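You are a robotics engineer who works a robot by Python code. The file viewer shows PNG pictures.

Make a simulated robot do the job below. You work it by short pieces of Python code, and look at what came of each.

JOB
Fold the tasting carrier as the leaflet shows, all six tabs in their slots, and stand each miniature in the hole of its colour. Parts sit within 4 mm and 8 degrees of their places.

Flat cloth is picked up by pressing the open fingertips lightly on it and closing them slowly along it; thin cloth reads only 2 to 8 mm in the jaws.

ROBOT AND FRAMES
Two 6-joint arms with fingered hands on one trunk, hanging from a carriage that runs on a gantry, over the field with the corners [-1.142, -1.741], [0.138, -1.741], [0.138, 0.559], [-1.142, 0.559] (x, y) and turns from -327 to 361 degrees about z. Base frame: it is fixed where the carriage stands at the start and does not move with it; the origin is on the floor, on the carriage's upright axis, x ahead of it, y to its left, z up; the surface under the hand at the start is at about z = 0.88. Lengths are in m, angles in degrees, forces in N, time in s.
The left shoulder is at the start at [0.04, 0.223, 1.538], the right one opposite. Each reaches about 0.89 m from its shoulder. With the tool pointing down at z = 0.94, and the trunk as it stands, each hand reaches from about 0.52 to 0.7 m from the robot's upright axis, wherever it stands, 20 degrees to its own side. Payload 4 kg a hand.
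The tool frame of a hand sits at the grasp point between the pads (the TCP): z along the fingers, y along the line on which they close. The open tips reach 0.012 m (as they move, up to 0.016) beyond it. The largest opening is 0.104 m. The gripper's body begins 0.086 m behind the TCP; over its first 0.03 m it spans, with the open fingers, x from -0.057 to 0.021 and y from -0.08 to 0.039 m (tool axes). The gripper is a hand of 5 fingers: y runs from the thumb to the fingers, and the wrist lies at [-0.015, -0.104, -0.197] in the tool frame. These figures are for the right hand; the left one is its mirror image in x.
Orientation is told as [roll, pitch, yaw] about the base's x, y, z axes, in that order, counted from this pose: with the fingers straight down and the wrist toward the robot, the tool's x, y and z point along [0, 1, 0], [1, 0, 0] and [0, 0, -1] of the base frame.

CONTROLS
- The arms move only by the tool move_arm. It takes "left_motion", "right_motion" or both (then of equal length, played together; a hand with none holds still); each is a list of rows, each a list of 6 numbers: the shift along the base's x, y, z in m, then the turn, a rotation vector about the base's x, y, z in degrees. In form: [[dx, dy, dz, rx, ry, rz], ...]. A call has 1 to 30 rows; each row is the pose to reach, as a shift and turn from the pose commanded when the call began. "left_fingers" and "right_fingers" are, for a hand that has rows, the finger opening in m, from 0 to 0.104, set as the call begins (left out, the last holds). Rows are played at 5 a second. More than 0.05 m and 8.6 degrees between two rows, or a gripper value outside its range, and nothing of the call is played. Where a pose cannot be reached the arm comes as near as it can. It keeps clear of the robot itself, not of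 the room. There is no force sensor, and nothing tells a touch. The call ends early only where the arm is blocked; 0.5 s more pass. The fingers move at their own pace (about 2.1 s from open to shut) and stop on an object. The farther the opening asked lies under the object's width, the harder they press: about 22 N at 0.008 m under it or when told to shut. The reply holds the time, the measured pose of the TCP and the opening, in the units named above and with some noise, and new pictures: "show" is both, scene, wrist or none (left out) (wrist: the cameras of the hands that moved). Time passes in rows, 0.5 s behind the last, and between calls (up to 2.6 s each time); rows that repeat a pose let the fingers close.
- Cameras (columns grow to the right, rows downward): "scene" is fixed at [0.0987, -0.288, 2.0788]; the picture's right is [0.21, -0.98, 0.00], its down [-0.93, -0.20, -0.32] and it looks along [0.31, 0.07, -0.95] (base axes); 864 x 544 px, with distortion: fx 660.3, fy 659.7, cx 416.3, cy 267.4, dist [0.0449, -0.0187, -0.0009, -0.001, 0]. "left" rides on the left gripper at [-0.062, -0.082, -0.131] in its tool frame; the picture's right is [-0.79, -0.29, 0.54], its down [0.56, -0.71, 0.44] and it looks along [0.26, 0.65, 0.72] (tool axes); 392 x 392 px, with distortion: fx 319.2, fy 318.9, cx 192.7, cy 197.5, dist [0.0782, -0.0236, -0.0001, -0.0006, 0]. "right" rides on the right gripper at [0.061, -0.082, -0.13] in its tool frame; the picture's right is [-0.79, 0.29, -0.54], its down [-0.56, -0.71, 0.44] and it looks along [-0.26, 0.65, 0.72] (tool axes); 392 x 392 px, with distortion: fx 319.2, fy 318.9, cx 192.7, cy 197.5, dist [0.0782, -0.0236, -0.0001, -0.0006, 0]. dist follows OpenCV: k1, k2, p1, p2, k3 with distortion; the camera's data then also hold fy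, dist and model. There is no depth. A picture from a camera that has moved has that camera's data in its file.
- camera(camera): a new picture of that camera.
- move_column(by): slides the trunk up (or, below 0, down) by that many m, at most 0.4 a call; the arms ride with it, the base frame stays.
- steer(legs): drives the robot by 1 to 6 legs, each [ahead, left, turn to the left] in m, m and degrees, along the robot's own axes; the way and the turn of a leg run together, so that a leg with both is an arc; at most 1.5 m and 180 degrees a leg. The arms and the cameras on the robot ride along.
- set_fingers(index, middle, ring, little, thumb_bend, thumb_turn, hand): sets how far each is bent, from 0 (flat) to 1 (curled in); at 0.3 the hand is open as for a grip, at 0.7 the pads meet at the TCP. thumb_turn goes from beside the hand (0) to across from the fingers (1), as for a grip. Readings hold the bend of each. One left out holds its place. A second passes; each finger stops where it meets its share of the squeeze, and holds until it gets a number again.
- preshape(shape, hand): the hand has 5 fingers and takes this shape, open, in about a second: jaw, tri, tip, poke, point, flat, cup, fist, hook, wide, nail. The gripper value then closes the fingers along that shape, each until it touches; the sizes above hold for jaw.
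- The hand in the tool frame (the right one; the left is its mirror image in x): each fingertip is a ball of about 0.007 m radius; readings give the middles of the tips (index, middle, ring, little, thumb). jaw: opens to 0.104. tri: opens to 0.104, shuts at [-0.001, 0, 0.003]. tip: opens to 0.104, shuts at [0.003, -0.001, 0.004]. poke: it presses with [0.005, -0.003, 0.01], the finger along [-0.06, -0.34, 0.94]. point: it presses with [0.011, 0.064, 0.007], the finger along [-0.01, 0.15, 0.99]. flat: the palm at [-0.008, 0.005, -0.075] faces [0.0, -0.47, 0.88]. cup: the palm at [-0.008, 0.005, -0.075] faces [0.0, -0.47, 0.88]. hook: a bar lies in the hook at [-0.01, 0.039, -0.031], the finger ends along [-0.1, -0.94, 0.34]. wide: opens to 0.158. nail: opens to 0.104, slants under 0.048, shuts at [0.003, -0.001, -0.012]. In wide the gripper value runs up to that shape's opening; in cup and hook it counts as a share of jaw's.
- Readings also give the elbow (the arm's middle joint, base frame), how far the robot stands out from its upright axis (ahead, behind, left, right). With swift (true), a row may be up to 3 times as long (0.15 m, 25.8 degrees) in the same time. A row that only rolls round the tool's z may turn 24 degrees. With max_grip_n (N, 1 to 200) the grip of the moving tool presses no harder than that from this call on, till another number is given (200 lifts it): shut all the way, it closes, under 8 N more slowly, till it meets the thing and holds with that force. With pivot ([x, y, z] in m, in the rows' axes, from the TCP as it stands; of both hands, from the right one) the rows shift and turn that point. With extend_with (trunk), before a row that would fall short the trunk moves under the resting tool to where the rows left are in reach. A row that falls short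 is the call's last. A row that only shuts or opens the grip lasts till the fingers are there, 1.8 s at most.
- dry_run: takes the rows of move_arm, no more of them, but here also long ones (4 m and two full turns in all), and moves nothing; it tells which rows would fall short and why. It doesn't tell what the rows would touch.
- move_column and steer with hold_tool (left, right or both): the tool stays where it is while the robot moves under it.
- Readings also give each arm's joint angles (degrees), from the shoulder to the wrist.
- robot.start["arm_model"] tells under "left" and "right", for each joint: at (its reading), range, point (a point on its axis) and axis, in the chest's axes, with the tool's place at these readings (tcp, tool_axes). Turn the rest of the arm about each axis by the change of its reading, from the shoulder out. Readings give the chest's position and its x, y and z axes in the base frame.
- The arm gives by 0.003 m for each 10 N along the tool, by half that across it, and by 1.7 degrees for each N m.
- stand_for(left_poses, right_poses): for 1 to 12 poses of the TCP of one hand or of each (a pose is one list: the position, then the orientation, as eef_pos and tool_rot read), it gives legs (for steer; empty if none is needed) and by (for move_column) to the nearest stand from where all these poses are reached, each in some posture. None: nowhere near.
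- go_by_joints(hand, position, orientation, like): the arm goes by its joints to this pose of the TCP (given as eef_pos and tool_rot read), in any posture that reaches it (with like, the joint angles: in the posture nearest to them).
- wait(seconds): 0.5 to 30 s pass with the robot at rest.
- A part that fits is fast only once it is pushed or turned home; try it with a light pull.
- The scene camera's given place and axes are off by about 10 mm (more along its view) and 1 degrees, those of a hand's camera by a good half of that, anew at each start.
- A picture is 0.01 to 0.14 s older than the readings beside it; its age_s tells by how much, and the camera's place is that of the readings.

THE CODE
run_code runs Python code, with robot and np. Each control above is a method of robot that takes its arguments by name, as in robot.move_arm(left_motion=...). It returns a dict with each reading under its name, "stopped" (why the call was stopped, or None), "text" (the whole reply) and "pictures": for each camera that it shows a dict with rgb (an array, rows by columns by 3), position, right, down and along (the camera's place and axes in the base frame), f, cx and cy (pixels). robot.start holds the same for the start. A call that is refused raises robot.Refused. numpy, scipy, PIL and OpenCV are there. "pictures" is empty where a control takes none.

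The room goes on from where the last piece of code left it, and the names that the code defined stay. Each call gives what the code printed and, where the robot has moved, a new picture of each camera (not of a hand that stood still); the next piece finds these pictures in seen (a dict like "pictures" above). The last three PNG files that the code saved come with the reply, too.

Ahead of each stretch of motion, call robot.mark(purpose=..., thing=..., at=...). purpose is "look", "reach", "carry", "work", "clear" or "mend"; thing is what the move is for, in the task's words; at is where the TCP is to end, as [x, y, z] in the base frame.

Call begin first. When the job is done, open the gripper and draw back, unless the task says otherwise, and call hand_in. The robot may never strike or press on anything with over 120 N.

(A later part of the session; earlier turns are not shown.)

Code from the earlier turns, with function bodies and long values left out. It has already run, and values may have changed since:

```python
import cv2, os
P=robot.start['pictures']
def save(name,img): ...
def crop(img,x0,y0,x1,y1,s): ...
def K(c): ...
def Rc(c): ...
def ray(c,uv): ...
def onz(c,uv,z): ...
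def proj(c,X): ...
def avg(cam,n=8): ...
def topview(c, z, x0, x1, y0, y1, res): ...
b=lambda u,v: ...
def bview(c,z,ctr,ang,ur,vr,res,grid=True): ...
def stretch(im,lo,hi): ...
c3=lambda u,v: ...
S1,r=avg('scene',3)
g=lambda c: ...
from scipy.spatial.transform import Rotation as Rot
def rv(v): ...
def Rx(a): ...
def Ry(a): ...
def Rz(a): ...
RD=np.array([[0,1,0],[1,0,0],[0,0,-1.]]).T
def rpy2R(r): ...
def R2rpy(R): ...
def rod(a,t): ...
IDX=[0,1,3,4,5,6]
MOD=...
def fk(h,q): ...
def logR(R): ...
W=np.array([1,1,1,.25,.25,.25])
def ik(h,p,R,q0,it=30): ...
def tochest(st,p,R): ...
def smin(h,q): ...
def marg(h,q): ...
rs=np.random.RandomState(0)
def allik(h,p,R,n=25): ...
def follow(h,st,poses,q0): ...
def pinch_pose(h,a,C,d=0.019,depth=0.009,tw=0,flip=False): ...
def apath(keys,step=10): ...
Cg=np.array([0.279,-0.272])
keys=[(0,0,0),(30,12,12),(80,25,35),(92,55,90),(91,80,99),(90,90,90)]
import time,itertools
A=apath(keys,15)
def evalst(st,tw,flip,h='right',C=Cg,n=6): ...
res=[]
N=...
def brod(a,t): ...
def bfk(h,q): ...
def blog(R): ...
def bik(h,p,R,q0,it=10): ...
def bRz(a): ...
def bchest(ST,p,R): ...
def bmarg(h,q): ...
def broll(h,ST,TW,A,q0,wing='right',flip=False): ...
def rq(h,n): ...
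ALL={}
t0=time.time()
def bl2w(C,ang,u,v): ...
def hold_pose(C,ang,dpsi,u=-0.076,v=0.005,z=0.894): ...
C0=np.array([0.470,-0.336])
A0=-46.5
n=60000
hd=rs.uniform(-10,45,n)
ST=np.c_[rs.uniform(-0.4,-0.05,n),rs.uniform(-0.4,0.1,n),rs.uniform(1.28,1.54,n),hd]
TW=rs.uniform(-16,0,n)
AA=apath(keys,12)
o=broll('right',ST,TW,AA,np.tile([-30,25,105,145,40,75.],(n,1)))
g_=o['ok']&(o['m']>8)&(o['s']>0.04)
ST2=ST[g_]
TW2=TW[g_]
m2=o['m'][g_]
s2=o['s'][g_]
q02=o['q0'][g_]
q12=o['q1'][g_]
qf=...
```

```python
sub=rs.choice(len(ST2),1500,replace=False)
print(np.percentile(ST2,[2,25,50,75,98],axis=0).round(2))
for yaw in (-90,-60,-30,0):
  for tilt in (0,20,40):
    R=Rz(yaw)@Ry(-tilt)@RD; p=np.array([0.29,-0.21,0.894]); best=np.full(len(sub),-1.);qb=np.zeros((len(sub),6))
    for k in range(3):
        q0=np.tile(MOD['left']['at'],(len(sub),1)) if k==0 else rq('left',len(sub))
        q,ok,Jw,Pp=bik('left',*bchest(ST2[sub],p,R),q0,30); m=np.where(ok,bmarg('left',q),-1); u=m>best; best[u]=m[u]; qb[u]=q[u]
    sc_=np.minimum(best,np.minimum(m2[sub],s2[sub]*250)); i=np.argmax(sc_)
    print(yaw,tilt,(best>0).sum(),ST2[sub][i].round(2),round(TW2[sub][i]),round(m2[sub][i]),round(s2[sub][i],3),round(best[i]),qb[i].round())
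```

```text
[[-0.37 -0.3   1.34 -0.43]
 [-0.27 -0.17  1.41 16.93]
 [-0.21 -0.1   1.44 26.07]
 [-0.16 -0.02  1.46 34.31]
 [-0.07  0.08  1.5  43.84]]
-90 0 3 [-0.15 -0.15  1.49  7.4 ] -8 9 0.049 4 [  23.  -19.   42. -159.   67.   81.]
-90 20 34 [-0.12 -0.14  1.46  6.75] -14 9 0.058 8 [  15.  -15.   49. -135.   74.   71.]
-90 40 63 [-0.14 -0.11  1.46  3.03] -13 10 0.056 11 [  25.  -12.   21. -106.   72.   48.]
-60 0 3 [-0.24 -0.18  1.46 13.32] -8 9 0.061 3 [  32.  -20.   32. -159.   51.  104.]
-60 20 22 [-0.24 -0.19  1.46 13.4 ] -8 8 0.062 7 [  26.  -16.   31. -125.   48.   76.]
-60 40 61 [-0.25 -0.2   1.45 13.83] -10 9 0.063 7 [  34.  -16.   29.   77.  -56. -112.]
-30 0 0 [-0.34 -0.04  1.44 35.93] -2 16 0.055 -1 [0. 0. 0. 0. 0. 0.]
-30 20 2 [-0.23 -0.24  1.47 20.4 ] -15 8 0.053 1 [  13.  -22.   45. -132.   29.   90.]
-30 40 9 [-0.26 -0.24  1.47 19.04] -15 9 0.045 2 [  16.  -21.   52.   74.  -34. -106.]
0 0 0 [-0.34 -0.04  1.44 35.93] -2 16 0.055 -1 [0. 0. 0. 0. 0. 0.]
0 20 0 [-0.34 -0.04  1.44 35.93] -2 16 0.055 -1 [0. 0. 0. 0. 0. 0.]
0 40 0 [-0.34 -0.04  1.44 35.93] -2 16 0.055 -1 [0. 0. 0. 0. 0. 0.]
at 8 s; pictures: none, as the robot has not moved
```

```python
def holder_best(ST,pc,oris,h='left',tipt=np.array([0.01,0.059,0.004])):
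    n=len(ST); best=np.full(n,-1.);qb=np.zeros((n,6));ob=np.zeros((n,3));sb=np.zeros(n)
    seeds=[MOD['left']['at'],np.array([15,-10,60,-120,55,70.]),np.array([20,-10,50,80,-55,-100.])]
    for o_ in oris:
        R=Rz(o_[0])@Ry(-o_[1])@Rx(o_[2])@RD; p=pc-R@tipt
        for sd in seeds[1:]:
            q,ok,Jw,Pp=bik(h,*bchest(ST,p,R),np.tile(sd,(n,1)),14)
            s_=np.linalg.svd(Jw,compute_uv=False)[:,-1]
            m=np.where(ok,np.minimum(bmarg(h,q)*1.5,s_*500),-1); u=m>best; best[u]=m[u]; qb[u]=q[u]; ob[u]=o_; sb[u]=s_[u]
    return best,qb,ob,sb
t0=time.time(); SR={}
for f0 in (0,40):
    n=50000
    hd=rs.uniform(-20,70,n); rr=rs.uniform(0.35,0.8,n); b_=np.radians(hd+rs.uniform(-45,0,n))
    ST=np.c_[0.2-rr*np.cos(b_),-0.36-rr*np.sin(b_),rs.uniform(1.0,1.56,n),hd]; TW=rs.uniform(-22,10,n)
    AA=[a for a in apath(keys,12) if a.sum()>=f0]
    o=broll('right',ST,TW,AA,np.tile([-10,20,100,140,55,55.],(n,1)))
    sr=np.where(o['ok'],np.minimum(o['m'],o['s']*300),-1); ii=np.where(sr>7)[0]; ii=ii[np.argsort(b_[ii]-np.radians(hd[ii]))[::-1][:1500]]
    oris=[(y,t,0) for y in (-105,-85,-65,-45,-25) for t in (-20,0,15,30)]
    best,qb,ob,sb=holder_best(ST[ii],np.array([0.295,-0.237,0.89]),oris)
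    sc_=np.minimum(best,sr[ii]); print(f0,(sr>7).sum(),round(time.time()-t0))
    for k in np.argsort(-sc_)[:14]:
        i=ii[k]; print('  ',ST[i].round(2),round(TW[i]),round(o['s'][i],3),round(o['m'][i]),o['q0'][i].round(),o['q1'][i].round(),'|',ob[k],round(sb[k],3),qb[k].round())
```

```text
0 249 15
   [-0.13 -0.08  1.48  0.77] -17 0.052 15 [-30.  21.  95. 149.  21.  61.] [-28.   8.  76. -54.  45. -36.] | [-85.  30.   0.] 0.052 [  16.  -12.   31. -112.   62.   53.]
   [-0.09 -0.08  1.46 -2.06] -20 0.052 13 [-35.  21. 103. 149.  25.  61.] [-34.   9.  85. -60.  43. -28.] | [-105.   30.    0.] 0.048 [  22.   -9.   28. -121.   78.   53.]
   [-0.14 -0.11  1.47  8.67] -8 0.055 13 [-36.  25.  99. 146.  20.  68.] [-30.   4.  74. -38.  47. -56.] | [-85.  30.   0.] 0.026 [  27.  -14.   15. -114.   63.   48.]
   [-0.17 -0.12  1.46  6.81] -13 0.062 13 [-31.  22. 100. 151.  25.  61.] [-28.   5.  78. -48.  41. -43.] | [-85.  15.   0.] 0.069 [  20.  -15.   42. -138.   66.   74.]
   [-0.18 -0.13  1.48  8.94] -18 0.051 14 [-28.  18.  97. 145.  30.  66.] [-26.   5.  77. -51.  37. -37.] | [-85.  15.   0.] 0.037 [  29.  -15.   23. -133.   60.   66.]
   [-0.15 -0.11  1.47  7.61] -7 0.052 12 [-35.  26.  98. 150.  18.  64.] [-28.   4.  73. -38.  49. -57.] | [-85.  30.   0.] 0.03 [  26.  -13.   17. -114.   63.   50.]
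   [-0.13 -0.1   1.48 -0.14] -17 0.05 12 [-29.  19.  94. 152.  20.  56.] [-26.   5.  74. -56.  45. -37.] | [-85.  30.   0.] 0.053 [  16.  -10.   31. -110.   63.   53.]
   [-0.14 -0.06  1.48  3.05] -12 0.046 12 [-31.  27.  92. 152.  16.  63.] [-26.   9.  70. -43.  50. -48.] | [-85.  30.   0.] 0.025 [  24.  -14.   15. -109.   58.   46.]
   [-0.12 -0.03  1.48 -0.27] -20 0.046 12 [-29.  26.  93. 152.  21.  64.] [-28.  14.  76. -52.  45. -31.] | [-85.  30.   0.] 0.045 [  18.  -15.   27. -112.   57.   52.]
   [-0.26 -0.18  1.43 13.94] -20 0.052 11 [-22.  15. 103. 150.  44.  60.] [-21.   4.  85. -67.  26. -15.] | [-65.  30.   0.] 0.03 [  31.  -14.   17. -107.   54.   57.]
   [-0.25 -0.17  1.47 12.36] -14 0.038 13 [-20.  16.  92. 149.  30.  59.] [-17.   2.  70. -48.  35. -43.] | [-65.  15.   0.] 0.028 [  32.  -15.   18. -126.   46.   71.]
   [-0.14 -0.14  1.49 10.52] -13 0.051 11 [-35.  16.  97. 135.  23.  73.] [-30.   1.  73. -40.  44. -55.] | [-85.  15.   0.] 0.062 [  18.  -14.   38. -137.   65.   67.]
   [-0.27 -0.16  1.45 11.06] -19 0.051 12 [-17.  17.  95. 152.  37.  58.] [-16.   5.  77. -62.  30. -22.] | [-65.  15.   0.] 0.038 [  32.  -16.   24. -130.   48.   78.]
   [-0.16 -0.09  1.49  4.77] -16 0.037 14 [-27.  21.  91. 148.  21.  63.] [-24.   7.  70. -48.  44. -42.] | [-85.  15.   0.] 0.047 [  24.  -15.   29. -133.   58.   68.]
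40 2225 39
   [-0.2  -0.04  1.41 -3.09] -11 0.051 16 [-23.  17. 109. 131.  38.  27.] [-20.  13.  80. -59.  45. -26.] | [-85.  30.   0.] 0.061 [  23.  -12.   37. -115.   63.   67.]
   [-0.21 -0.04  1.36 -4.59] -18 0.05 15 [-20.  13. 114. 130.  43.  24.] [-18.  18.  92. -76.  41.   3.] | [-85.  30.   0.] 0.08 [  21.  -12.   50. -119.   67.   79.]
   [-0.28 -0.02  1.37 -5.15] -21 0.051 19 [ -8.  11. 100. 127.  40.  27.] [ -6.  17.  79. -80.  45.   7.] | [-85.  15.   0.] 0.048 [  39.  -13.   30. -134.   60.   86.]
   [-0.21 -0.07  1.46 -0.87] -7 0.051 15 [-20.  13.  99. 125.  33.  30.] [-13.   7.  62. -50.  52. -45.] | [-85.  15.   0.] 0.038 [  31.  -13.   24. -129.   55.   71.]
   [-0.25 -0.07  1.41  0.03] -17 0.057 16 [-16.   8. 104. 120.  41.  32.] [-15.  12.  80. -69.  40. -12.] | [-85.  15.   0.] 0.052 [  33.  -13.   32. -134.   63.   80.]
   [-0.41 -0.09  1.24  1.23] -19 0.049 16 [ 10.  10. 105. 140.  57.   5.] [  11.   18.   85. -102.   44.   39.] | [-65.  30.   0.] 0.035 [  50.  -13.   21. -115.   50.   86.]
   [-0.17 -0.03  1.45 -4.71] -14 0.049 18 [-22.  12. 101. 116.  33.  39.] [-19.  12.  73. -59.  48. -28.] | [-85.  30.   0.] 0.049 [  22.  -12.   29. -110.   58.   59.]
   [-0.27 -0.08  1.37  0.58] -14 0.056 15 [-14.  13. 108. 132.  45.  21.] [-13.  12.  82. -70.  38. -10.] | [-85.  15.   0.] 0.045 [  39.  -13.   28. -134.   64.   82.]
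   [-0.22 -0.05  1.35 -1.37] -12 0.051 15 [-22.  21. 118. 140.  48.  20.] [-21.  17.  92. -66.  38. -10.] | [-85.  30.   0.] 0.075 [  25.  -13.   45. -121.   68.   78.]
   [-0.21 -0.03  1.38 -3.9 ] -6 0.048 16 [-22.  25. 113. 146.  41.  18.] [-18.  14.  81. -55.  47. -29.] | [-85.  30.   0.] 0.067 [  23.  -13.   41. -118.   63.   72.]
   [-0.16 -0.01  1.35 -6.19] -12 0.048 19 [-28.  28. 119. 140.  44.  27.] [-25.  21.  92. -59.  43. -16.] | [-105.   30.    0.] 0.056 [  31.  -13.   33. -122.   78.   68.]
   [-0.25 -0.02  1.41 -6.65] -20 0.048 18 [-10.   9.  96. 121.  35.  32.] [ -7.  14.  73. -75.  47.  -5.] | [-85.  15.   0.] 0.051 [  34.  -12.   31. -132.   58.   83.]
   [-0.13 -0.04  1.45 -5.63] -13 0.048 17 [-28.  12. 104. 112.  31.  44.] [-24.  12.  75. -55.  51. -34.] | [-85.  30.   0.] 0.07 [  11.  -12.   43. -114.   60.   62.]
   [-0.33 -0.06  1.31 -2.77] -19 0.05 14 [ -3.   9. 107. 135.  48.  13.] [ -1.  16.  86. -91.  43.  20.] | [-85.  15.   0.] 0.035 [  50.  -11.   22. -132.   65.   86.]
at 8 s; pictures: none, as the robot has not moved
```

```python
st=(-0.16,-0.11,1.465,5)
def drag_pose(C,ang,dy,z=0.894): return np.r_[bl2w(C,ang,0.0,0.015),z],Rz(ang+90+dy)@RD
C0=np.array([0.468,-0.334]); A0=-47
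for dy in (0,-20,-40):
    poses=[drag_pose(C0+(Cg-C0)*t,A0+(-90-A0)*t,dy) for t in np.linspace(0,1,6)]
    p0=np.array([0.19,-0.52,1.0]);R0_=Rz(5)@RD
    pre=[(p0+(poses[0][0]-p0)*t,rv(np.degrees(logR(poses[0][1]@R0_.T))*t)@R0_) for t in np.linspace(0,1,8)]
    Q,ok=follow('right',st,pre+poses,MOD['right']['at']); print(dy,ok); print(np.c_[Q.round(),[round(smin('right',q),3) for q in Q]])
save('a.png',np.hstack([crop(S1['rgb'],305,215,355,270,8),crop(S1['rgb'],243,322,293,377,8),crop(S1['rgb'],644,283,694,338,8)]))
for nm,bs,tp in (('blue',(660,317),(679,302)),('green',(331,250),(326,233))):
    B=onz(S1,bs,0.88)[0]; print(nm,B,[(z,np.linalg.norm(onz(S1,tp,z)[0][:2]-B[:2]).round(4)) for z in (0.96,0.98,1.0)])
```

```text
0 True
[[-54.     69.    118.     -3.    -28.     72.      0.009]
 [-31.     46.    119.     26.    -45.     21.      0.07 ]
 [-18.     34.    113.     31.    -54.      2.      0.093]
 [ -7.     25.    105.     32.    -60.    -11.      0.104]
 [  2.     19.     96.     32.    -63.    -22.      0.111]
 [ 11.     14.     84.     32.    -63.    -32.      0.112]
 [ 21.     10.     69.     33.    -61.    -42.      0.1  ]
 [ 33.      7.     48.     35.    -56.    -54.      0.063]
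 [ 33.      7.     48.     35.    -56.    -54.      0.063]
 [ 22.      4.     66.     26.    -57.    -38.      0.1  ]
 [ 13.      1.     77.     16.    -56.    -26.      0.113]
 [  5.     -3.     86.      6.    -55.    -15.      0.113]
 [ -1.     -8.     91.     -5.    -53.     -5.      0.109]
 [ -7.    -13.     96.    -16.    -51.      5.      0.101]]
-20 True
[[-54.     69.    118.     -3.    -28.     72.      0.009]
 [-31.     44.    119.     23.    -46.     24.      0.071]
 [-18.     31.    113.     25.    -55.      8.      0.095]
 [ -8.     22.    106.     23.    -60.     -2.      0.107]
 [  1.     15.     97.     21.    -61.    -10.      0.114]
 [  9.     10.     86.     20.    -59.    -16.      0.115]
 [ 17.      6.     73.     19.    -55.    -21.      0.109]
 [ 27.      3.     56.     19.    -49.    -27.      0.088]
 [ 27.      3.     56.     19.    -49.    -27.      0.088]
 [ 18.      0.     69.      8.    -50.    -12.      0.106]
 [ 11.     -4.     77.     -4.    -51.      0.      0.105]
 [  5.     -8.     83.    -15.    -51.     11.      0.1  ]
 [ -1.    -13.     87.    -26.    -51.     22.      0.094]
 [ -7.    -17.     90.    -37.    -51.     33.      0.089]]
-40 True
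[[-54.     69.    118.     -3.    -28.     72.      0.009]
 [-30.     43.    119.     20.    -48.     27.      0.072]
 [-18.     29.    113.     19.    -57.     14.      0.097]
 [ -8.     19.    106.     15.    -60.      7.      0.11 ]
 [  0.     12.     97.     10.    -60.      3.      0.116]
 [  8.      6.     86.      6.    -57.      1.      0.115]
 [ 16.      2.     73.      2.    -52.      1.      0.108]
 [ 25.     -1.     57.     -3.    -44.      3.      0.092]
 [ 25.     -1.     57.     -3.    -44.      3.      0.092]
 [ 17.     -4.     66.    -14.    -47.     17.      0.093]
 [ 11.     -8.     73.    -24.    -50.     28.      0.093]
 [  6.    -12.     77.    -34.    -53.     39.      0.092]
 [  1.    -16.     81.    -43.    -55.     49.      0.093]
 [ -4.    -20.     84.    -52.    -57.     59.      0.094]]
blue [ 0.4871 -0.6688  0.88  ] [(0.96, np.float64(0.009)), (0.98, np.float64(0.0028)), (1.0, np.float64(0.0114))]
green [ 0.4895 -0.0374  0.88  ] [(0.96, np.float64(0.0039)), (0.98, np.float64(0.0053)), (1.0, np.float64(0.0135))]
at 8 s; pictures: a.png
```

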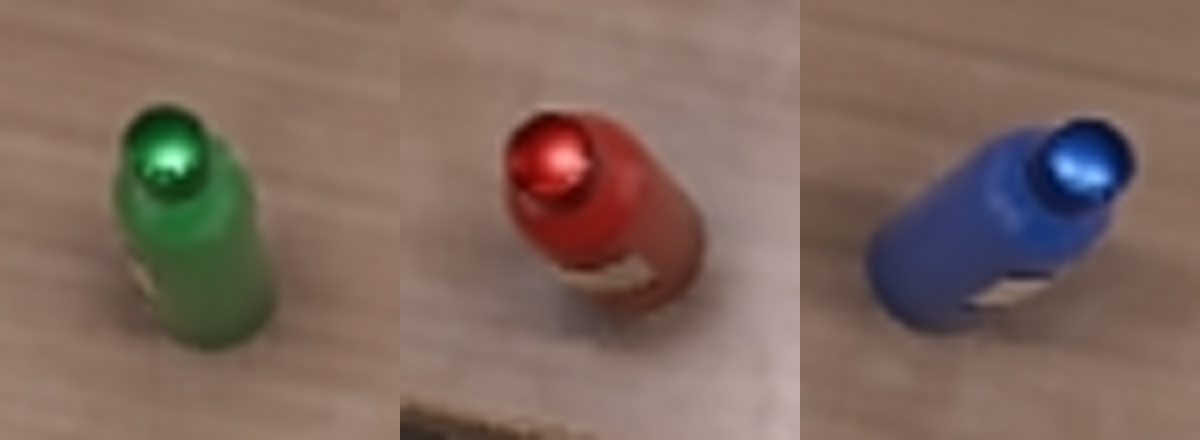

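```python
for st in [(-0.16,-0.11,1.465,5),(-0.14,-0.09,1.46,3)]:
 for uu,dy in ((0.06,0),(0.085,0),(0.06,-10),(0.085,-15)):
    def drag_pose(C,ang,dy,z=0.894): return np.r_[bl2w(C,ang,uu,0.012),z],Rz(ang+90+dy)@RD
    poses=[drag_pose(C0+(Cg-C0)*t,A0+(-90-A0)*t,dy) for t in np.linspace(0,1,4)]
    Q,ok=follow('right',st,poses,[25,10,60,30,-55,-45]); print(st,uu,dy,ok,poses[0][0]); 
    if len(Q): print(np.c_[Q.round(),[round(smin('right',q),3) for q in Q]][[0,-1]])
```

```text
(-0.16, -0.11, 1.465, 5) 0.06 0 False [ 0.5177 -0.3697  0.894 ]
(-0.16, -0.11, 1.465, 5) 0.085 0 False [ 0.5347 -0.388   0.894 ]
(-0.16, -0.11, 1.465, 5) 0.06 -10 False [ 0.5177 -0.3697  0.894 ]
(-0.16, -0.11, 1.465, 5) 0.085 -15 False [ 0.5347 -0.388   0.894 ]
(-0.14, -0.09, 1.46, 3) 0.06 0 False [ 0.5177 -0.3697  0.894 ]
(-0.14, -0.09, 1.46, 3) 0.085 0 False [ 0.5347 -0.388   0.894 ]
(-0.14, -0.09, 1.46, 3) 0.06 -10 True [ 0.5177 -0.3697  0.894 ]
[[ 41.     10.     35.     37.    -50.    -52.      0.037]
 [-11.     -5.    100.    -14.    -53.     15.      0.104]]
(-0.14, -0.09, 1.46, 3) 0.085 -15 False [ 0.5347 -0.388   0.894 ]
at 8 s; pictures: none, as the robot has not moved
```

```python
CMD={}; LOG=[]
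def sync(r,hands=('left','right')):
    for h in hands: CMD[h]=(np.array(r[h+'_eef_pos'],float),rpy2R(r[h+'_tool_rot']))
sync(robot.start); LAST=robot.start
def stand(r): return (r['chest position'][0],r['chest position'][1],r['chest position'][2],r['robot x, y, heading'][2])
def qof(r,h): return np.array(r[h+'_joint angles'])[IDX]
def rvec(R): return Rot.from_matrix(R).as_rotvec(degrees=True)
def interp(a,b,t): return a[0]+(b[0]-a[0])*t, rv(rvec(b[1]@a[1].T)*t)@a[1]
def ease(n):
    t=np.arange(1,n+1)/n; return 0.5*t+0.5*(1-np.cos(np.pi*t))/2
def line(a,b,n): return [interp(a,b,t) for t in ease(n)]
def rows(h,poses):
    p0,R0=CMD[h]; return [[float(x) for x in np.r_[p-p0,rvec(R@R0.T)]] for p,R in poses]
def mv(left=None,right=None,lf=None,rf=None,**kw):
    global LAST
    a=dict(kw)
    if left: a['left_motion']=rows('left',left)
    if right: a['right_motion']=rows('right',right)
    if lf is not None: a['left_fingers']=lf
    if rf is not None: a['right_fingers']=rf
    r=robot.move_arm(**a); LAST=r; LOG.append(r)
    if left: CMD['left']=left[-1]
    if right: CMD['right']=right[-1]
    if r['stopped']: print('STOPPED',r['stopped']); print(r['text'])
    return r
def err(r,h):
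    return np.r_[(np.array(r[h+'_eef_pos'])-CMD[h][0])*1000,rvec(rpy2R(r[h+'_tool_rot'])@CMD[h][1].T)]
def tips(r,h): return np.array(r[h+'_eef_pos'])+np.array(r[h+'_fingertips'])@rpy2R(r[h+'_tool_rot']).T
def rep(r,h): print('t',r['time'],h,r[h+'_eef_pos'],r[h+'_tool_rot'],'err',err(r,h).round(1),'open',r[h+'_opening'],'q',r[h+'_joint angles'],'tipz',tips(r,h)[:,2].round(4))
uu=0.08
def drag_pose(t,z,dy=-10):
    ang=A0+(-90-A0)*t; return np.r_[bl2w(C0+(Cg-C0)*t,ang,uu,0.010),z],Rz(ang+90+dy)@RD
C0=np.array([0.465,-0.331]); A0=-47.3
Q,ok=follow('right',(0,0,1.465,0),[drag_pose(t,0.894) for t in (0,0.2,0.45)],[25,20,60,30,-55,-45]); print(ok,Q.round())
assert ok
robot.mark(purpose='reach',thing='tasting carrier',at=list(map(float,drag_pose(0,0.895)[0])))
r=mv(right=line(CMD['right'],drag_pose(0,0.985),7),rf=0.075,show='both'); rep(r,'right'); V1=r
if not r['stopped']:
    z0=r['chest position'][2]
    r=robot.move_column(by=-0.073); print(r['time'],r['chest position'],r['stopped'])
    for h in CMD: CMD[h]=(CMD[h][0]+[0,0,-0.073],CMD[h][1])
    rep(r,'right')
    base=None; touched=False
    for z in (0.903,0.900,0.897,0.894,0.891,0.888):
        r=mv(right=[drag_pose(0,z)],show='wrist' if base is None else 'none'); rep(r,'right')
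        low=np.sort(tips(r,'right')[:,2])[:3].mean()-z
        if base is None: base=low; V2=r
        print('  defl',round((low-base)*1000,2))
        if r['stopped']: break
        if low-base>0.0013: touched=True; break
    ZP=z
    if touched:
        robot.mark(purpose='carry',thing='tasting carrier',at=list(map(float,drag_pose(0.45,ZP)[0])))
        r=mv(right=[drag_pose(0.45*t,ZP) for t in ease(6)]); rep(r,'right')
```

```text
True [[ 15.  21.  71.  47. -60. -47.]
 [  3.  22.  85.  41. -56. -32.]
 [-10.  22.  97.  30. -50. -14.]]
t 10.1 right [0.5266, -0.3824, 0.9868] [0.4, 0.0, 32.9] err [-0.   0.6  1.8  0.3  0.2  0.2] open 0.0745 q [14.3, 22.4, 0.0, 74.8, 47.0, -62.4, -44.7] tipz [0.9821 0.9822 0.9865 0.9988 0.9833]
11.6 [-0.0007, -0.0003, 1.4654] None
t 11.6 right [0.5272, -0.3826, 0.9141] [0.3, 0.2, 32.7] err [ 0.6  0.4  2.1  0.1  0.3 -0. ] open 0.0745 q [14.1, 22.4, 0.0, 75.2, 46.8, -62.4, -44.4] tipz [0.9092 0.9094 0.9137 0.9261 0.9108]
t 12.2 right [0.526, -0.3821, 0.9054] [0.3, 0.2, 32.7] err [-0.6  0.9  2.4  0.1  0.3 -0. ] open 0.0745 q [14.6, 22.0, 0.0, 73.1, 47.0, -61.3, -45.8] tipz [0.9005 0.9007 0.905  0.9174 0.9021]
  defl 0.0
t 12.8 right [0.5261, -0.3831, 0.9033] [0.3, 0.2, 32.7] err [-0.5 -0.1  3.3  0.1  0.3 -0. ] open 0.0745 q [14.7, 21.9, 0.0, 72.5, 47.1, -61.0, -46.1] tipz [0.8984 0.8986 0.9029 0.9153 0.9   ]
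  defl 0.9
t 13.3 right [0.5279, -0.3832, 0.8998] [0.3, 0.2, 32.7] err [ 1.3 -0.2  2.8  0.1  0.3 -0. ] open 0.0745 q [14.9, 21.8, 0.0, 71.8, 47.2, -60.6, -46.6] tipz [0.8949 0.8951 0.8994 0.9118 0.8965]
  defl 0.4
t 13.9 right [0.5282, -0.3825, 0.8968] [0.3, -0.2, 32.6] err [ 1.6  0.5  2.8  0.4 -0.  -0.1] open 0.0745 q [15.1, 21.6, 0.0, 71.0, 47.3, -60.1, -47.3] tipz [0.8922 0.8924 0.8967 0.9091 0.8931]
  defl 0.5
t 14.4 right [0.5291, -0.3832, 0.8947] [0.2, -0.4, 32.8] err [ 2.5 -0.2  3.7  0.4 -0.2  0.1] open 0.0745 q [15.3, 21.5, 0.0, 70.3, 47.6, -59.7, -47.8] tipz [0.8902 0.8905 0.8948 0.9072 0.8909]
  defl 1.45
t 16.1 right [0.4244, -0.3736, 0.895] [-0.1, -0.6, 13.7] err [ 2.   0.2  4.   0.  -0.6  0.2] open 0.0743 q [-10.0, 22.6, 0.0, 97.0, 31.1, -49.7, -14.5] tipz [0.8906 0.8921 0.8954 0.9079 0.891 ]
at 16 s; pictures: scene, right, left
```

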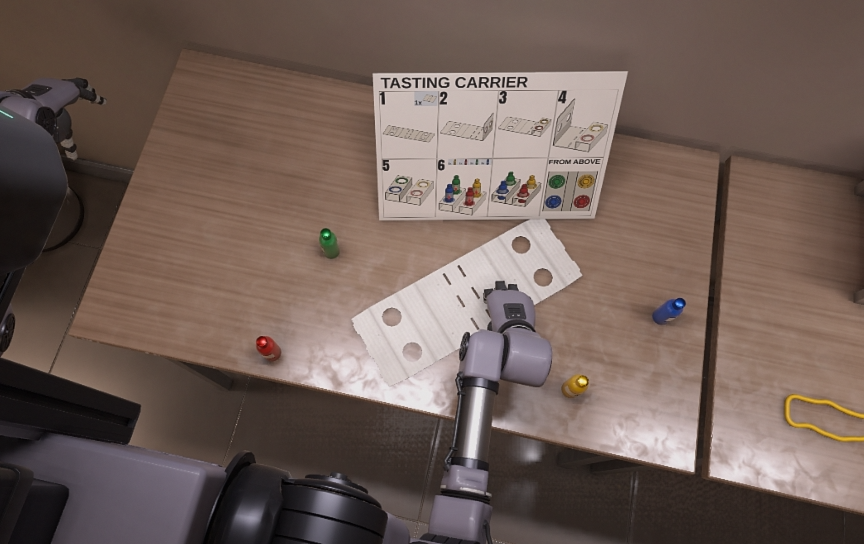

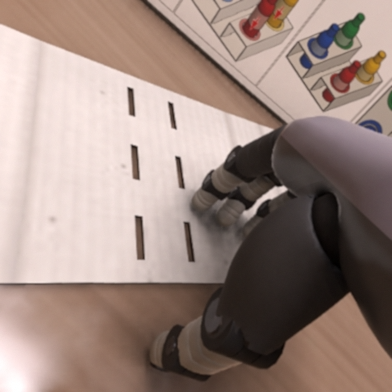

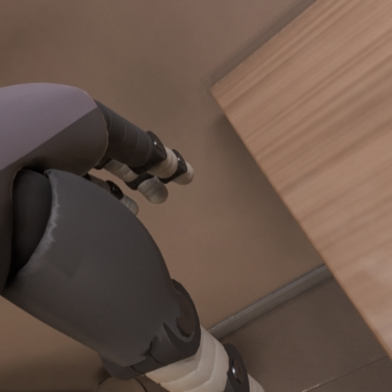

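```python
SEEN1={k:dict(v) for k,v in seen.items()}
def slots_in(c,guess,z=0.882):
    # refine slot centres near guessed pixels by dark-blob centroid
    gi=cv2.cvtColor(c['rgb'],cv2.COLOR_RGB2GRAY).astype(np.float32); out=[]
    bg=cv2.morphologyEx(gi,cv2.MORPH_CLOSE,np.ones((15,15),np.uint8)); dk=(bg-gi)/bg
    n,lab,stt,cen=cv2.connectedComponentsWithStats((dk>0.18).astype(np.uint8))
    for gq in guess:
        i=1+np.argmin(np.linalg.norm(cen[1:]-gq,axis=1)); ys,xs=np.nonzero(lab==i)
        X=onz(c,np.c_[xs,ys],z); d=np.linalg.norm(X-c['position'],axis=1); w=d**3
        out.append(proj(c,(X*w[:,None]).sum(0)/w.sum())[0])
    return np.array(out)
cN=SEEN1['right']
uvN=slots_in(cN,[(131,101),(135,162),(140,237),(172,115),(180,172),(189,242)])
uv0=slots_in(P['right'],[(31,115),(39,153),(46,193),(61,118),(69,154),(77,192)])
for z in (0.870,0.875,0.88,0.885,0.89):
    for c,uv in ((P['right'],uv0),(cN,uvN)):
        X=onz(c,uv,z); print(z,'len',(np.linalg.norm(X[0]-X[2])+np.linalg.norm(X[3]-X[5])).round(5)/2,'wid',np.linalg.norm(X[:3].mean(0)-X[3:].mean(0)).round(5),X.mean(0),np.degrees(np.arctan2(*(X[0]+X[3]-X[2]-X[5])[1::-1])).round(1)-90)
ov=crop(cN['rgb'],0,0,392,392,3).copy()
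for t in proj(cN,tips(LAST,'right')): cv2.circle(ov,tuple(int(x) for x in (t+.5)*3),6,(0,255,0),2)
save('a.png',ov); save('b.png',np.hstack([crop(V1['pictures']['right']['rgb'],0,0,392,392,2),crop(V2['pictures']['right']['rgb'],0,0,392,392,2)]))
save('c.png',topview(SEEN1['scene'],0.882,0.15,0.75,-0.75,0.1,0.0007))
for r in LOG: print(r['time'],r['right_bend'],r['right_fingertips'],r['chest position'])
```

```text
0.87 len 0.10163 wid 0.03279 [ 0.4647 -0.3188  0.87  ] -48.7
0.87 len 0.102495 wid 0.03346 [ 0.4795 -0.3252  0.87  ] -47.7
0.875 len 0.100105 wid 0.0323 [ 0.4612 -0.3196  0.875 ] -48.7
0.875 len 0.09918 wid 0.03237 [ 0.4747 -0.3255  0.875 ] -47.7
0.88 len 0.09858 wid 0.03181 [ 0.4578 -0.3205  0.88  ] -48.7
0.88 len 0.095865 wid 0.03129 [ 0.4698 -0.3258  0.88  ] -47.7
0.885 len 0.09706 wid 0.03132 [ 0.4543 -0.3214  0.885 ] -48.7
0.885 len 0.09255 wid 0.03021 [ 0.465  -0.3262  0.885 ] -47.7
0.89 len 0.095535 wid 0.03083 [ 0.4508 -0.3223  0.89  ] -48.7
0.89 len 0.089235 wid 0.02913 [ 0.4602 -0.3265  0.89  ] -47.7
10.1 [0.41, 0.41, 0.41, 0.44, 0.42, 0.99] [[0.0104, 0.0443, 0.0048], [-0.0101, 0.0445, 0.0045], [-0.0301, 0.045, 0.0001], [-0.0523, 0.0393, -0.0124], [0.0, -0.0466, 0.0035]] [-0.001, 0.0011, 1.5383]
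12.2 [0.41, 0.41, 0.41, 0.44, 0.42, 0.99] [[0.0104, 0.0443, 0.0048], [-0.0101, 0.0445, 0.0045], [-0.0301, 0.045, 0.0001], [-0.0523, 0.0393, -0.0124], [0.0, -0.0466, 0.0035]] [-0.0008, -0.0003, 1.4654]
12.8 [0.41, 0.41, 0.41, 0.44, 0.42, 0.99] [[0.0104, 0.0443, 0.0048], [-0.0101, 0.0445, 0.0045], [-0.0301, 0.045, 0.0001], [-0.0523, 0.0393, -0.0124], [0.0, -0.0466, 0.0035]] [-0.0008, -0.0003, 1.4654]
13.3 [0.41, 0.41, 0.41, 0.44, 0.42, 0.99] [[0.0104, 0.0443, 0.0048], [-0.0101, 0.0445, 0.0045], [-0.0301, 0.045, 0.0001], [-0.0523, 0.0393, -0.0124], [0.0, -0.0466, 0.0035]] [-0.0008, -0.0003, 1.4654]
13.9 [0.41, 0.41, 0.41, 0.44, 0.42, 0.99] [[0.0104, 0.0443, 0.0048], [-0.0101, 0.0445, 0.0045], [-0.0301, 0.045, 0.0001], [-0.0523, 0.0393, -0.0124], [0.0, -0.0466, 0.0035]] [-0.0007, -0.0003, 1.4654]
14.4 [0.41, 0.41, 0.41, 0.44, 0.42, 0.99] [[0.0104, 0.0443, 0.0048], [-0.0101, 0.0445, 0.0045], [-0.0301, 0.045, 0.0001], [-0.0523, 0.0393, -0.0124], [0.0, -0.0466, 0.0035]] [-0.0005, -0.0004, 1.4655]
16.1 [0.41, 0.41, 0.41, 0.44, 0.42, 0.99] [[0.0104, 0.0443, 0.0048], [-0.0101, 0.0433, 0.0034], [-0.0301, 0.045, 0.0001], [-0.0523, 0.0393, -0.0124], [0.0, -0.0466, 0.0035]] [-0.0006, -0.0004, 1.4654]
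at 16 s; pictures: a.png, b.png, c.png
```

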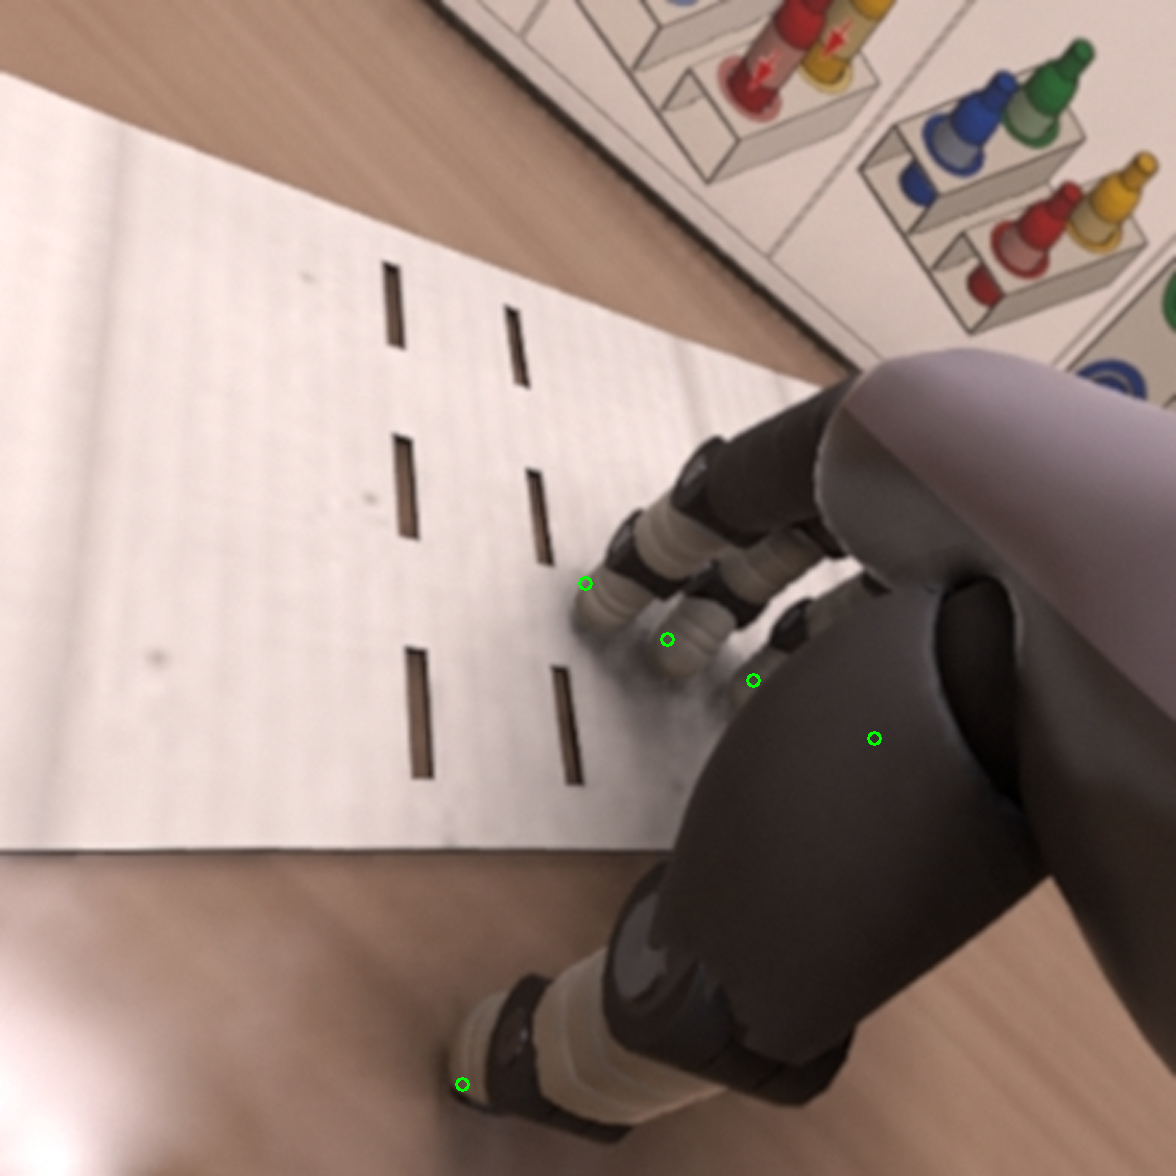

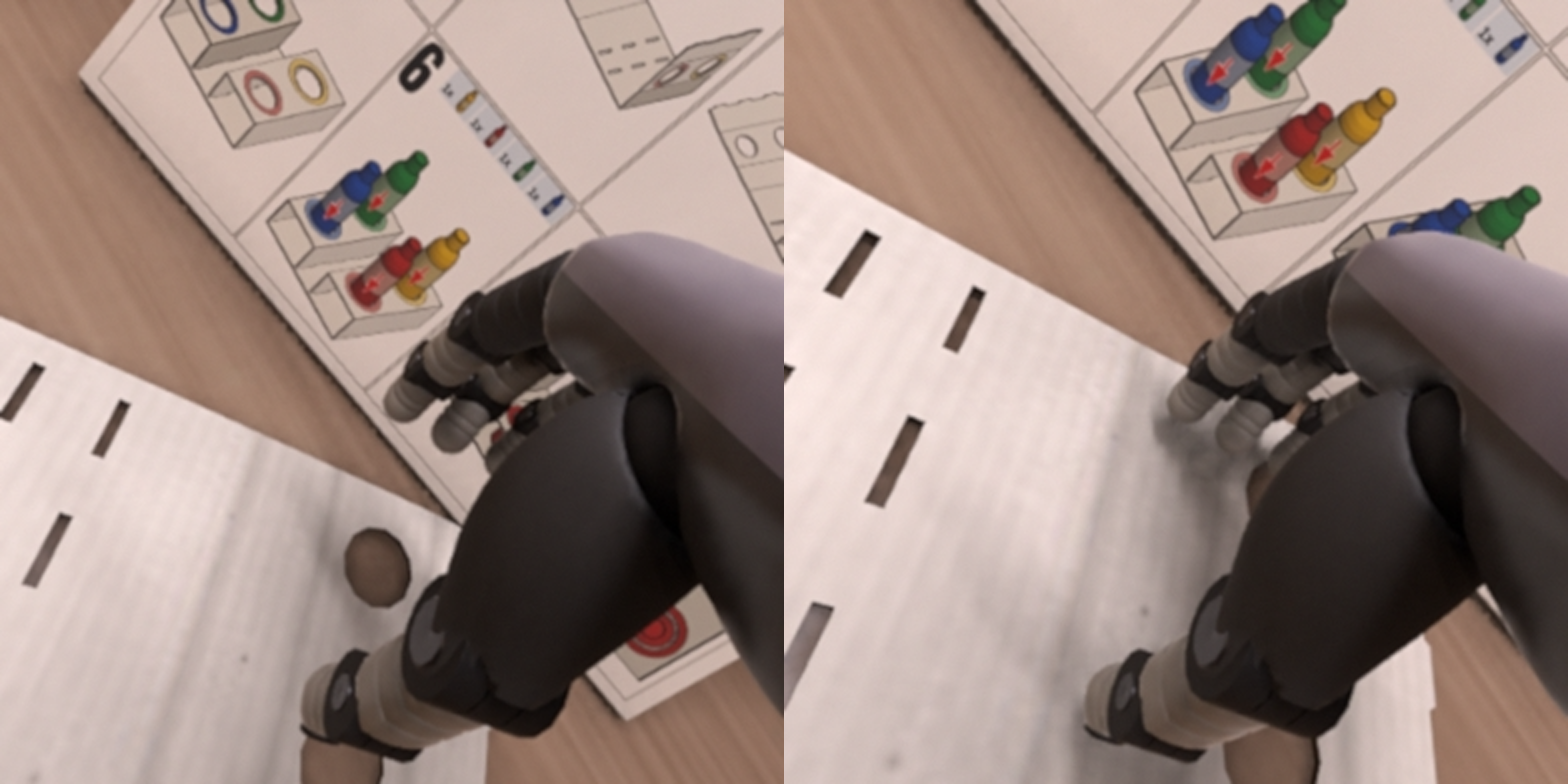

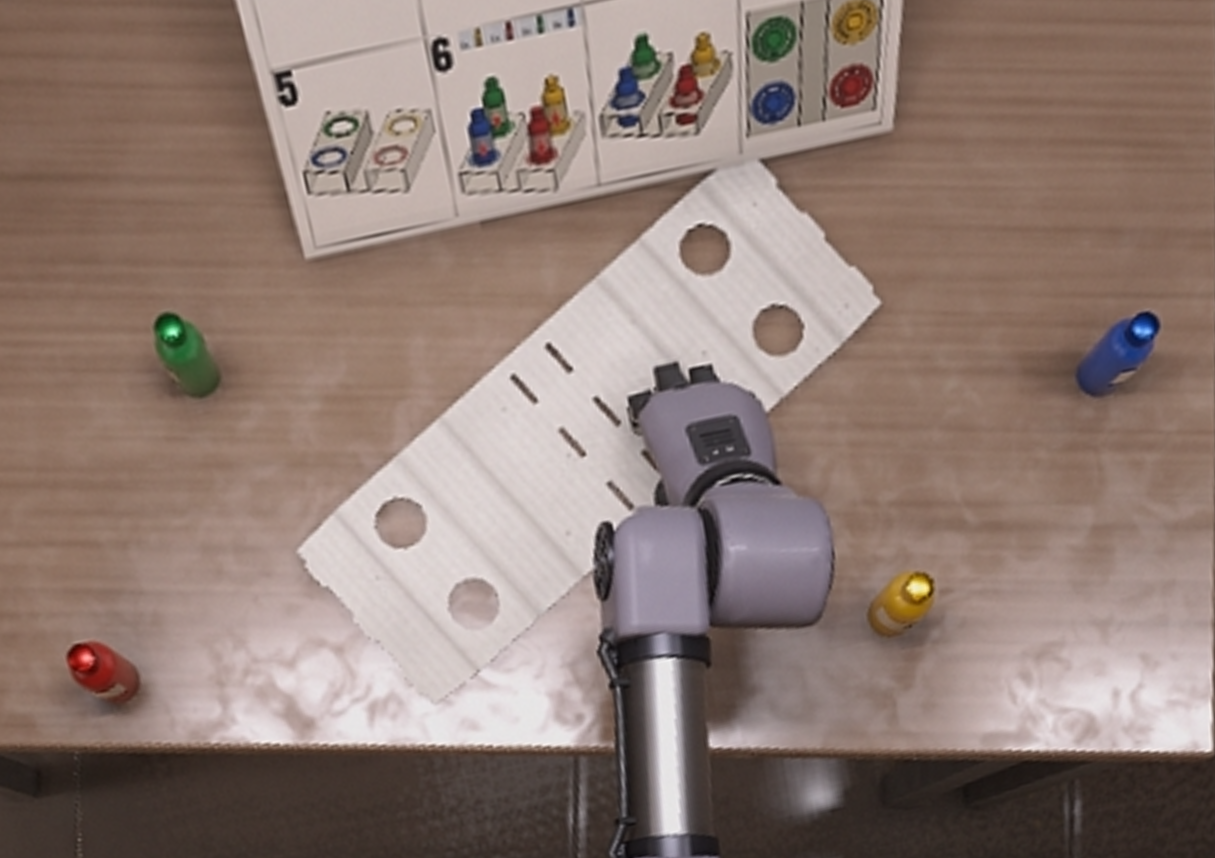

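```python
C0=np.array([0.468,-0.326]); A0=-47.7; Cg=np.array([0.284,-0.268])
def drag_pose(t,z,dy=-15):
    ang=A0+(-90-A0)*t; return np.r_[bl2w(C0+(Cg-C0)*t,ang,0.048,0.0),z],Rz(ang+90+dy)@RD
Q,ok=follow('right',stand(LAST),[drag_pose(t,0.89) for t in (0,0.2,0.4)],qof(LAST,'right')); print(ok,Q.round()); assert ok
robot.mark(purpose='mend',thing='tasting carrier',at=list(map(float,drag_pose(0,0.885)[0])))
a=CMD['right']; b_=drag_pose(0,0.895)
ps=[interp(a,b_,t) for t in (0.1,0.45,0.85,1,1)]
for p,z in zip(ps,(0.898,0.902,0.900,0.893,0.885)): p[0][2]=z
r=mv(right=ps); rep(r,'right'); print(r['right_fingertips'])
if not r['stopped']:
    ZP=0.885
    if err(r,'right')[2]<6:
        ZP=0.881; r=mv(right=[drag_pose(0,ZP)]); rep(r,'right'); print(r['right_fingertips'])
    robot.mark(purpose='carry',thing='tasting carrier',at=list(map(float,drag_pose(0.35,ZP)[0])))
    r=mv(right=[drag_pose(0.35*t,ZP) for t in ease(6)]); rep(r,'right'); print(r['right_fingertips'])
```

```text
True [[  7.  19.  81.  41. -57. -37.]
 [ -3.  19.  91.  32. -54. -23.]
 [-11.  17.  99.  23. -51. -10.]]
t 17.4 right [0.5057, -0.3612, 0.894] [-0.1, -0.5, 27.5] err [ 5.4  0.3  9.   0.1 -0.5  0.2] open 0.0735 q [7.8, 19.4, 0.0, 80.4, 40.8, -57.4, -37.2] tipz [0.8896 0.8919 0.8943 0.9068 0.8901]
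[[0.0104, 0.0443, 0.0048], [-0.0098, 0.0433, 0.0025], [-0.0301, 0.045, 0.0001], [-0.0523, 0.0393, -0.0124], [0.0008, -0.0464, 0.0035]]
t 19.1 right [0.4308, -0.3497, 0.8924] [-0.3, -0.8, 12.7] err [ 5.  -1.4  7.4 -0.1 -0.8  0.2] open 0.0784 q [-9.0, 17.7, 0.0, 97.5, 25.4, -51.1, -13.5] tipz [0.8886 0.8903 0.8931 0.9046 0.8903]
[[0.0096, 0.0443, 0.0044], [-0.0095, 0.0449, 0.0028], [-0.0301, 0.045, 0.0001], [-0.0519, 0.0411, -0.0114], [0.0021, -0.0511, 0.0014]]
at 19 s; pictures: scene, right
```

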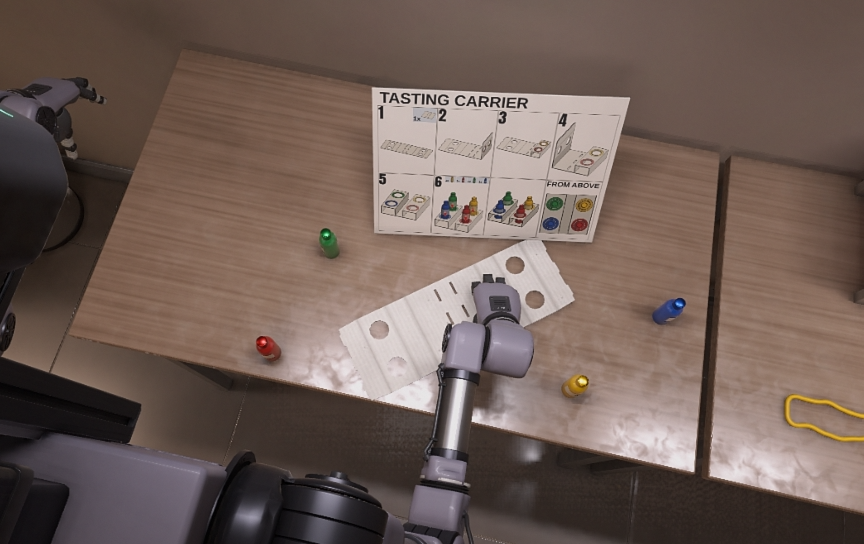

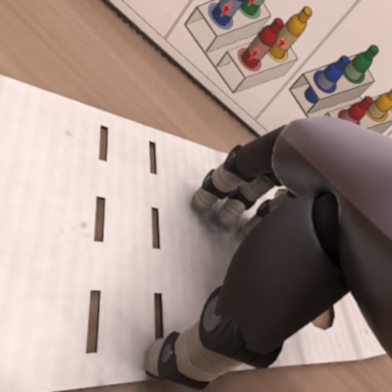

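```python
SEEN2={k:dict(v) for k,v in seen.items()}
cN=SEEN2['right']; S2=SEEN2['scene']
uvN=slots_in(cN,[(103,143),(99,219),(94,321),(153,157),(155,228)])
X=onz(cN,uvN,0.876); print(X, (X[1]+X[4])/2, np.degrees(np.arctan2(*(X[0]-X[2])[1::-1]))-90)
def corners(c,g0):
    p=np.array(g0,np.float32).reshape(-1,1,2); return cv2.cornerSubPix(g(c),p,(3,3),(-1,-1),(3,30,0.01)).reshape(-1,2)
for c,g0 in ((P['scene'],[(373,218),(589,224)]),(SEEN1['scene'],[(380,220),(596,218)]),(S2,[(374,233),(592,242)])):
    X=onz(c,corners(c,g0),0.88); print(X[:,:2].ravel(),X.mean(0))
save('a.png',topview(S2,0.882,0.15,0.75,-0.75,0.1,0.0007))
save('b.png',np.vstack([crop(c['rgb'],360,195,620,275,5) for c in (P['scene'],SEEN1['scene'],S2)]))
save('c.png',crop(cN['rgb'],0,0,392,392,3))
```

```text
[[ 0.4614 -0.2684  0.876 ]
 [ 0.4235 -0.2989  0.876 ]
 [ 0.3853 -0.3296  0.876 ]
 [ 0.4814 -0.2931  0.876 ]
 [ 0.4433 -0.3236  0.876 ]] [ 0.4334 -0.3113  0.876 ] -51.20603695467986
[ 0.572  -0.0999  0.6447 -0.514 ] [ 0.6084 -0.3069  0.88  ]
[ 0.5699 -0.1133  0.6607 -0.5246] [ 0.6153 -0.319   0.88  ]
[ 0.542  -0.1097  0.6093 -0.5258] [ 0.5757 -0.3177  0.88  ]
at 19 s; pictures: a.png, b.png, c.png
```

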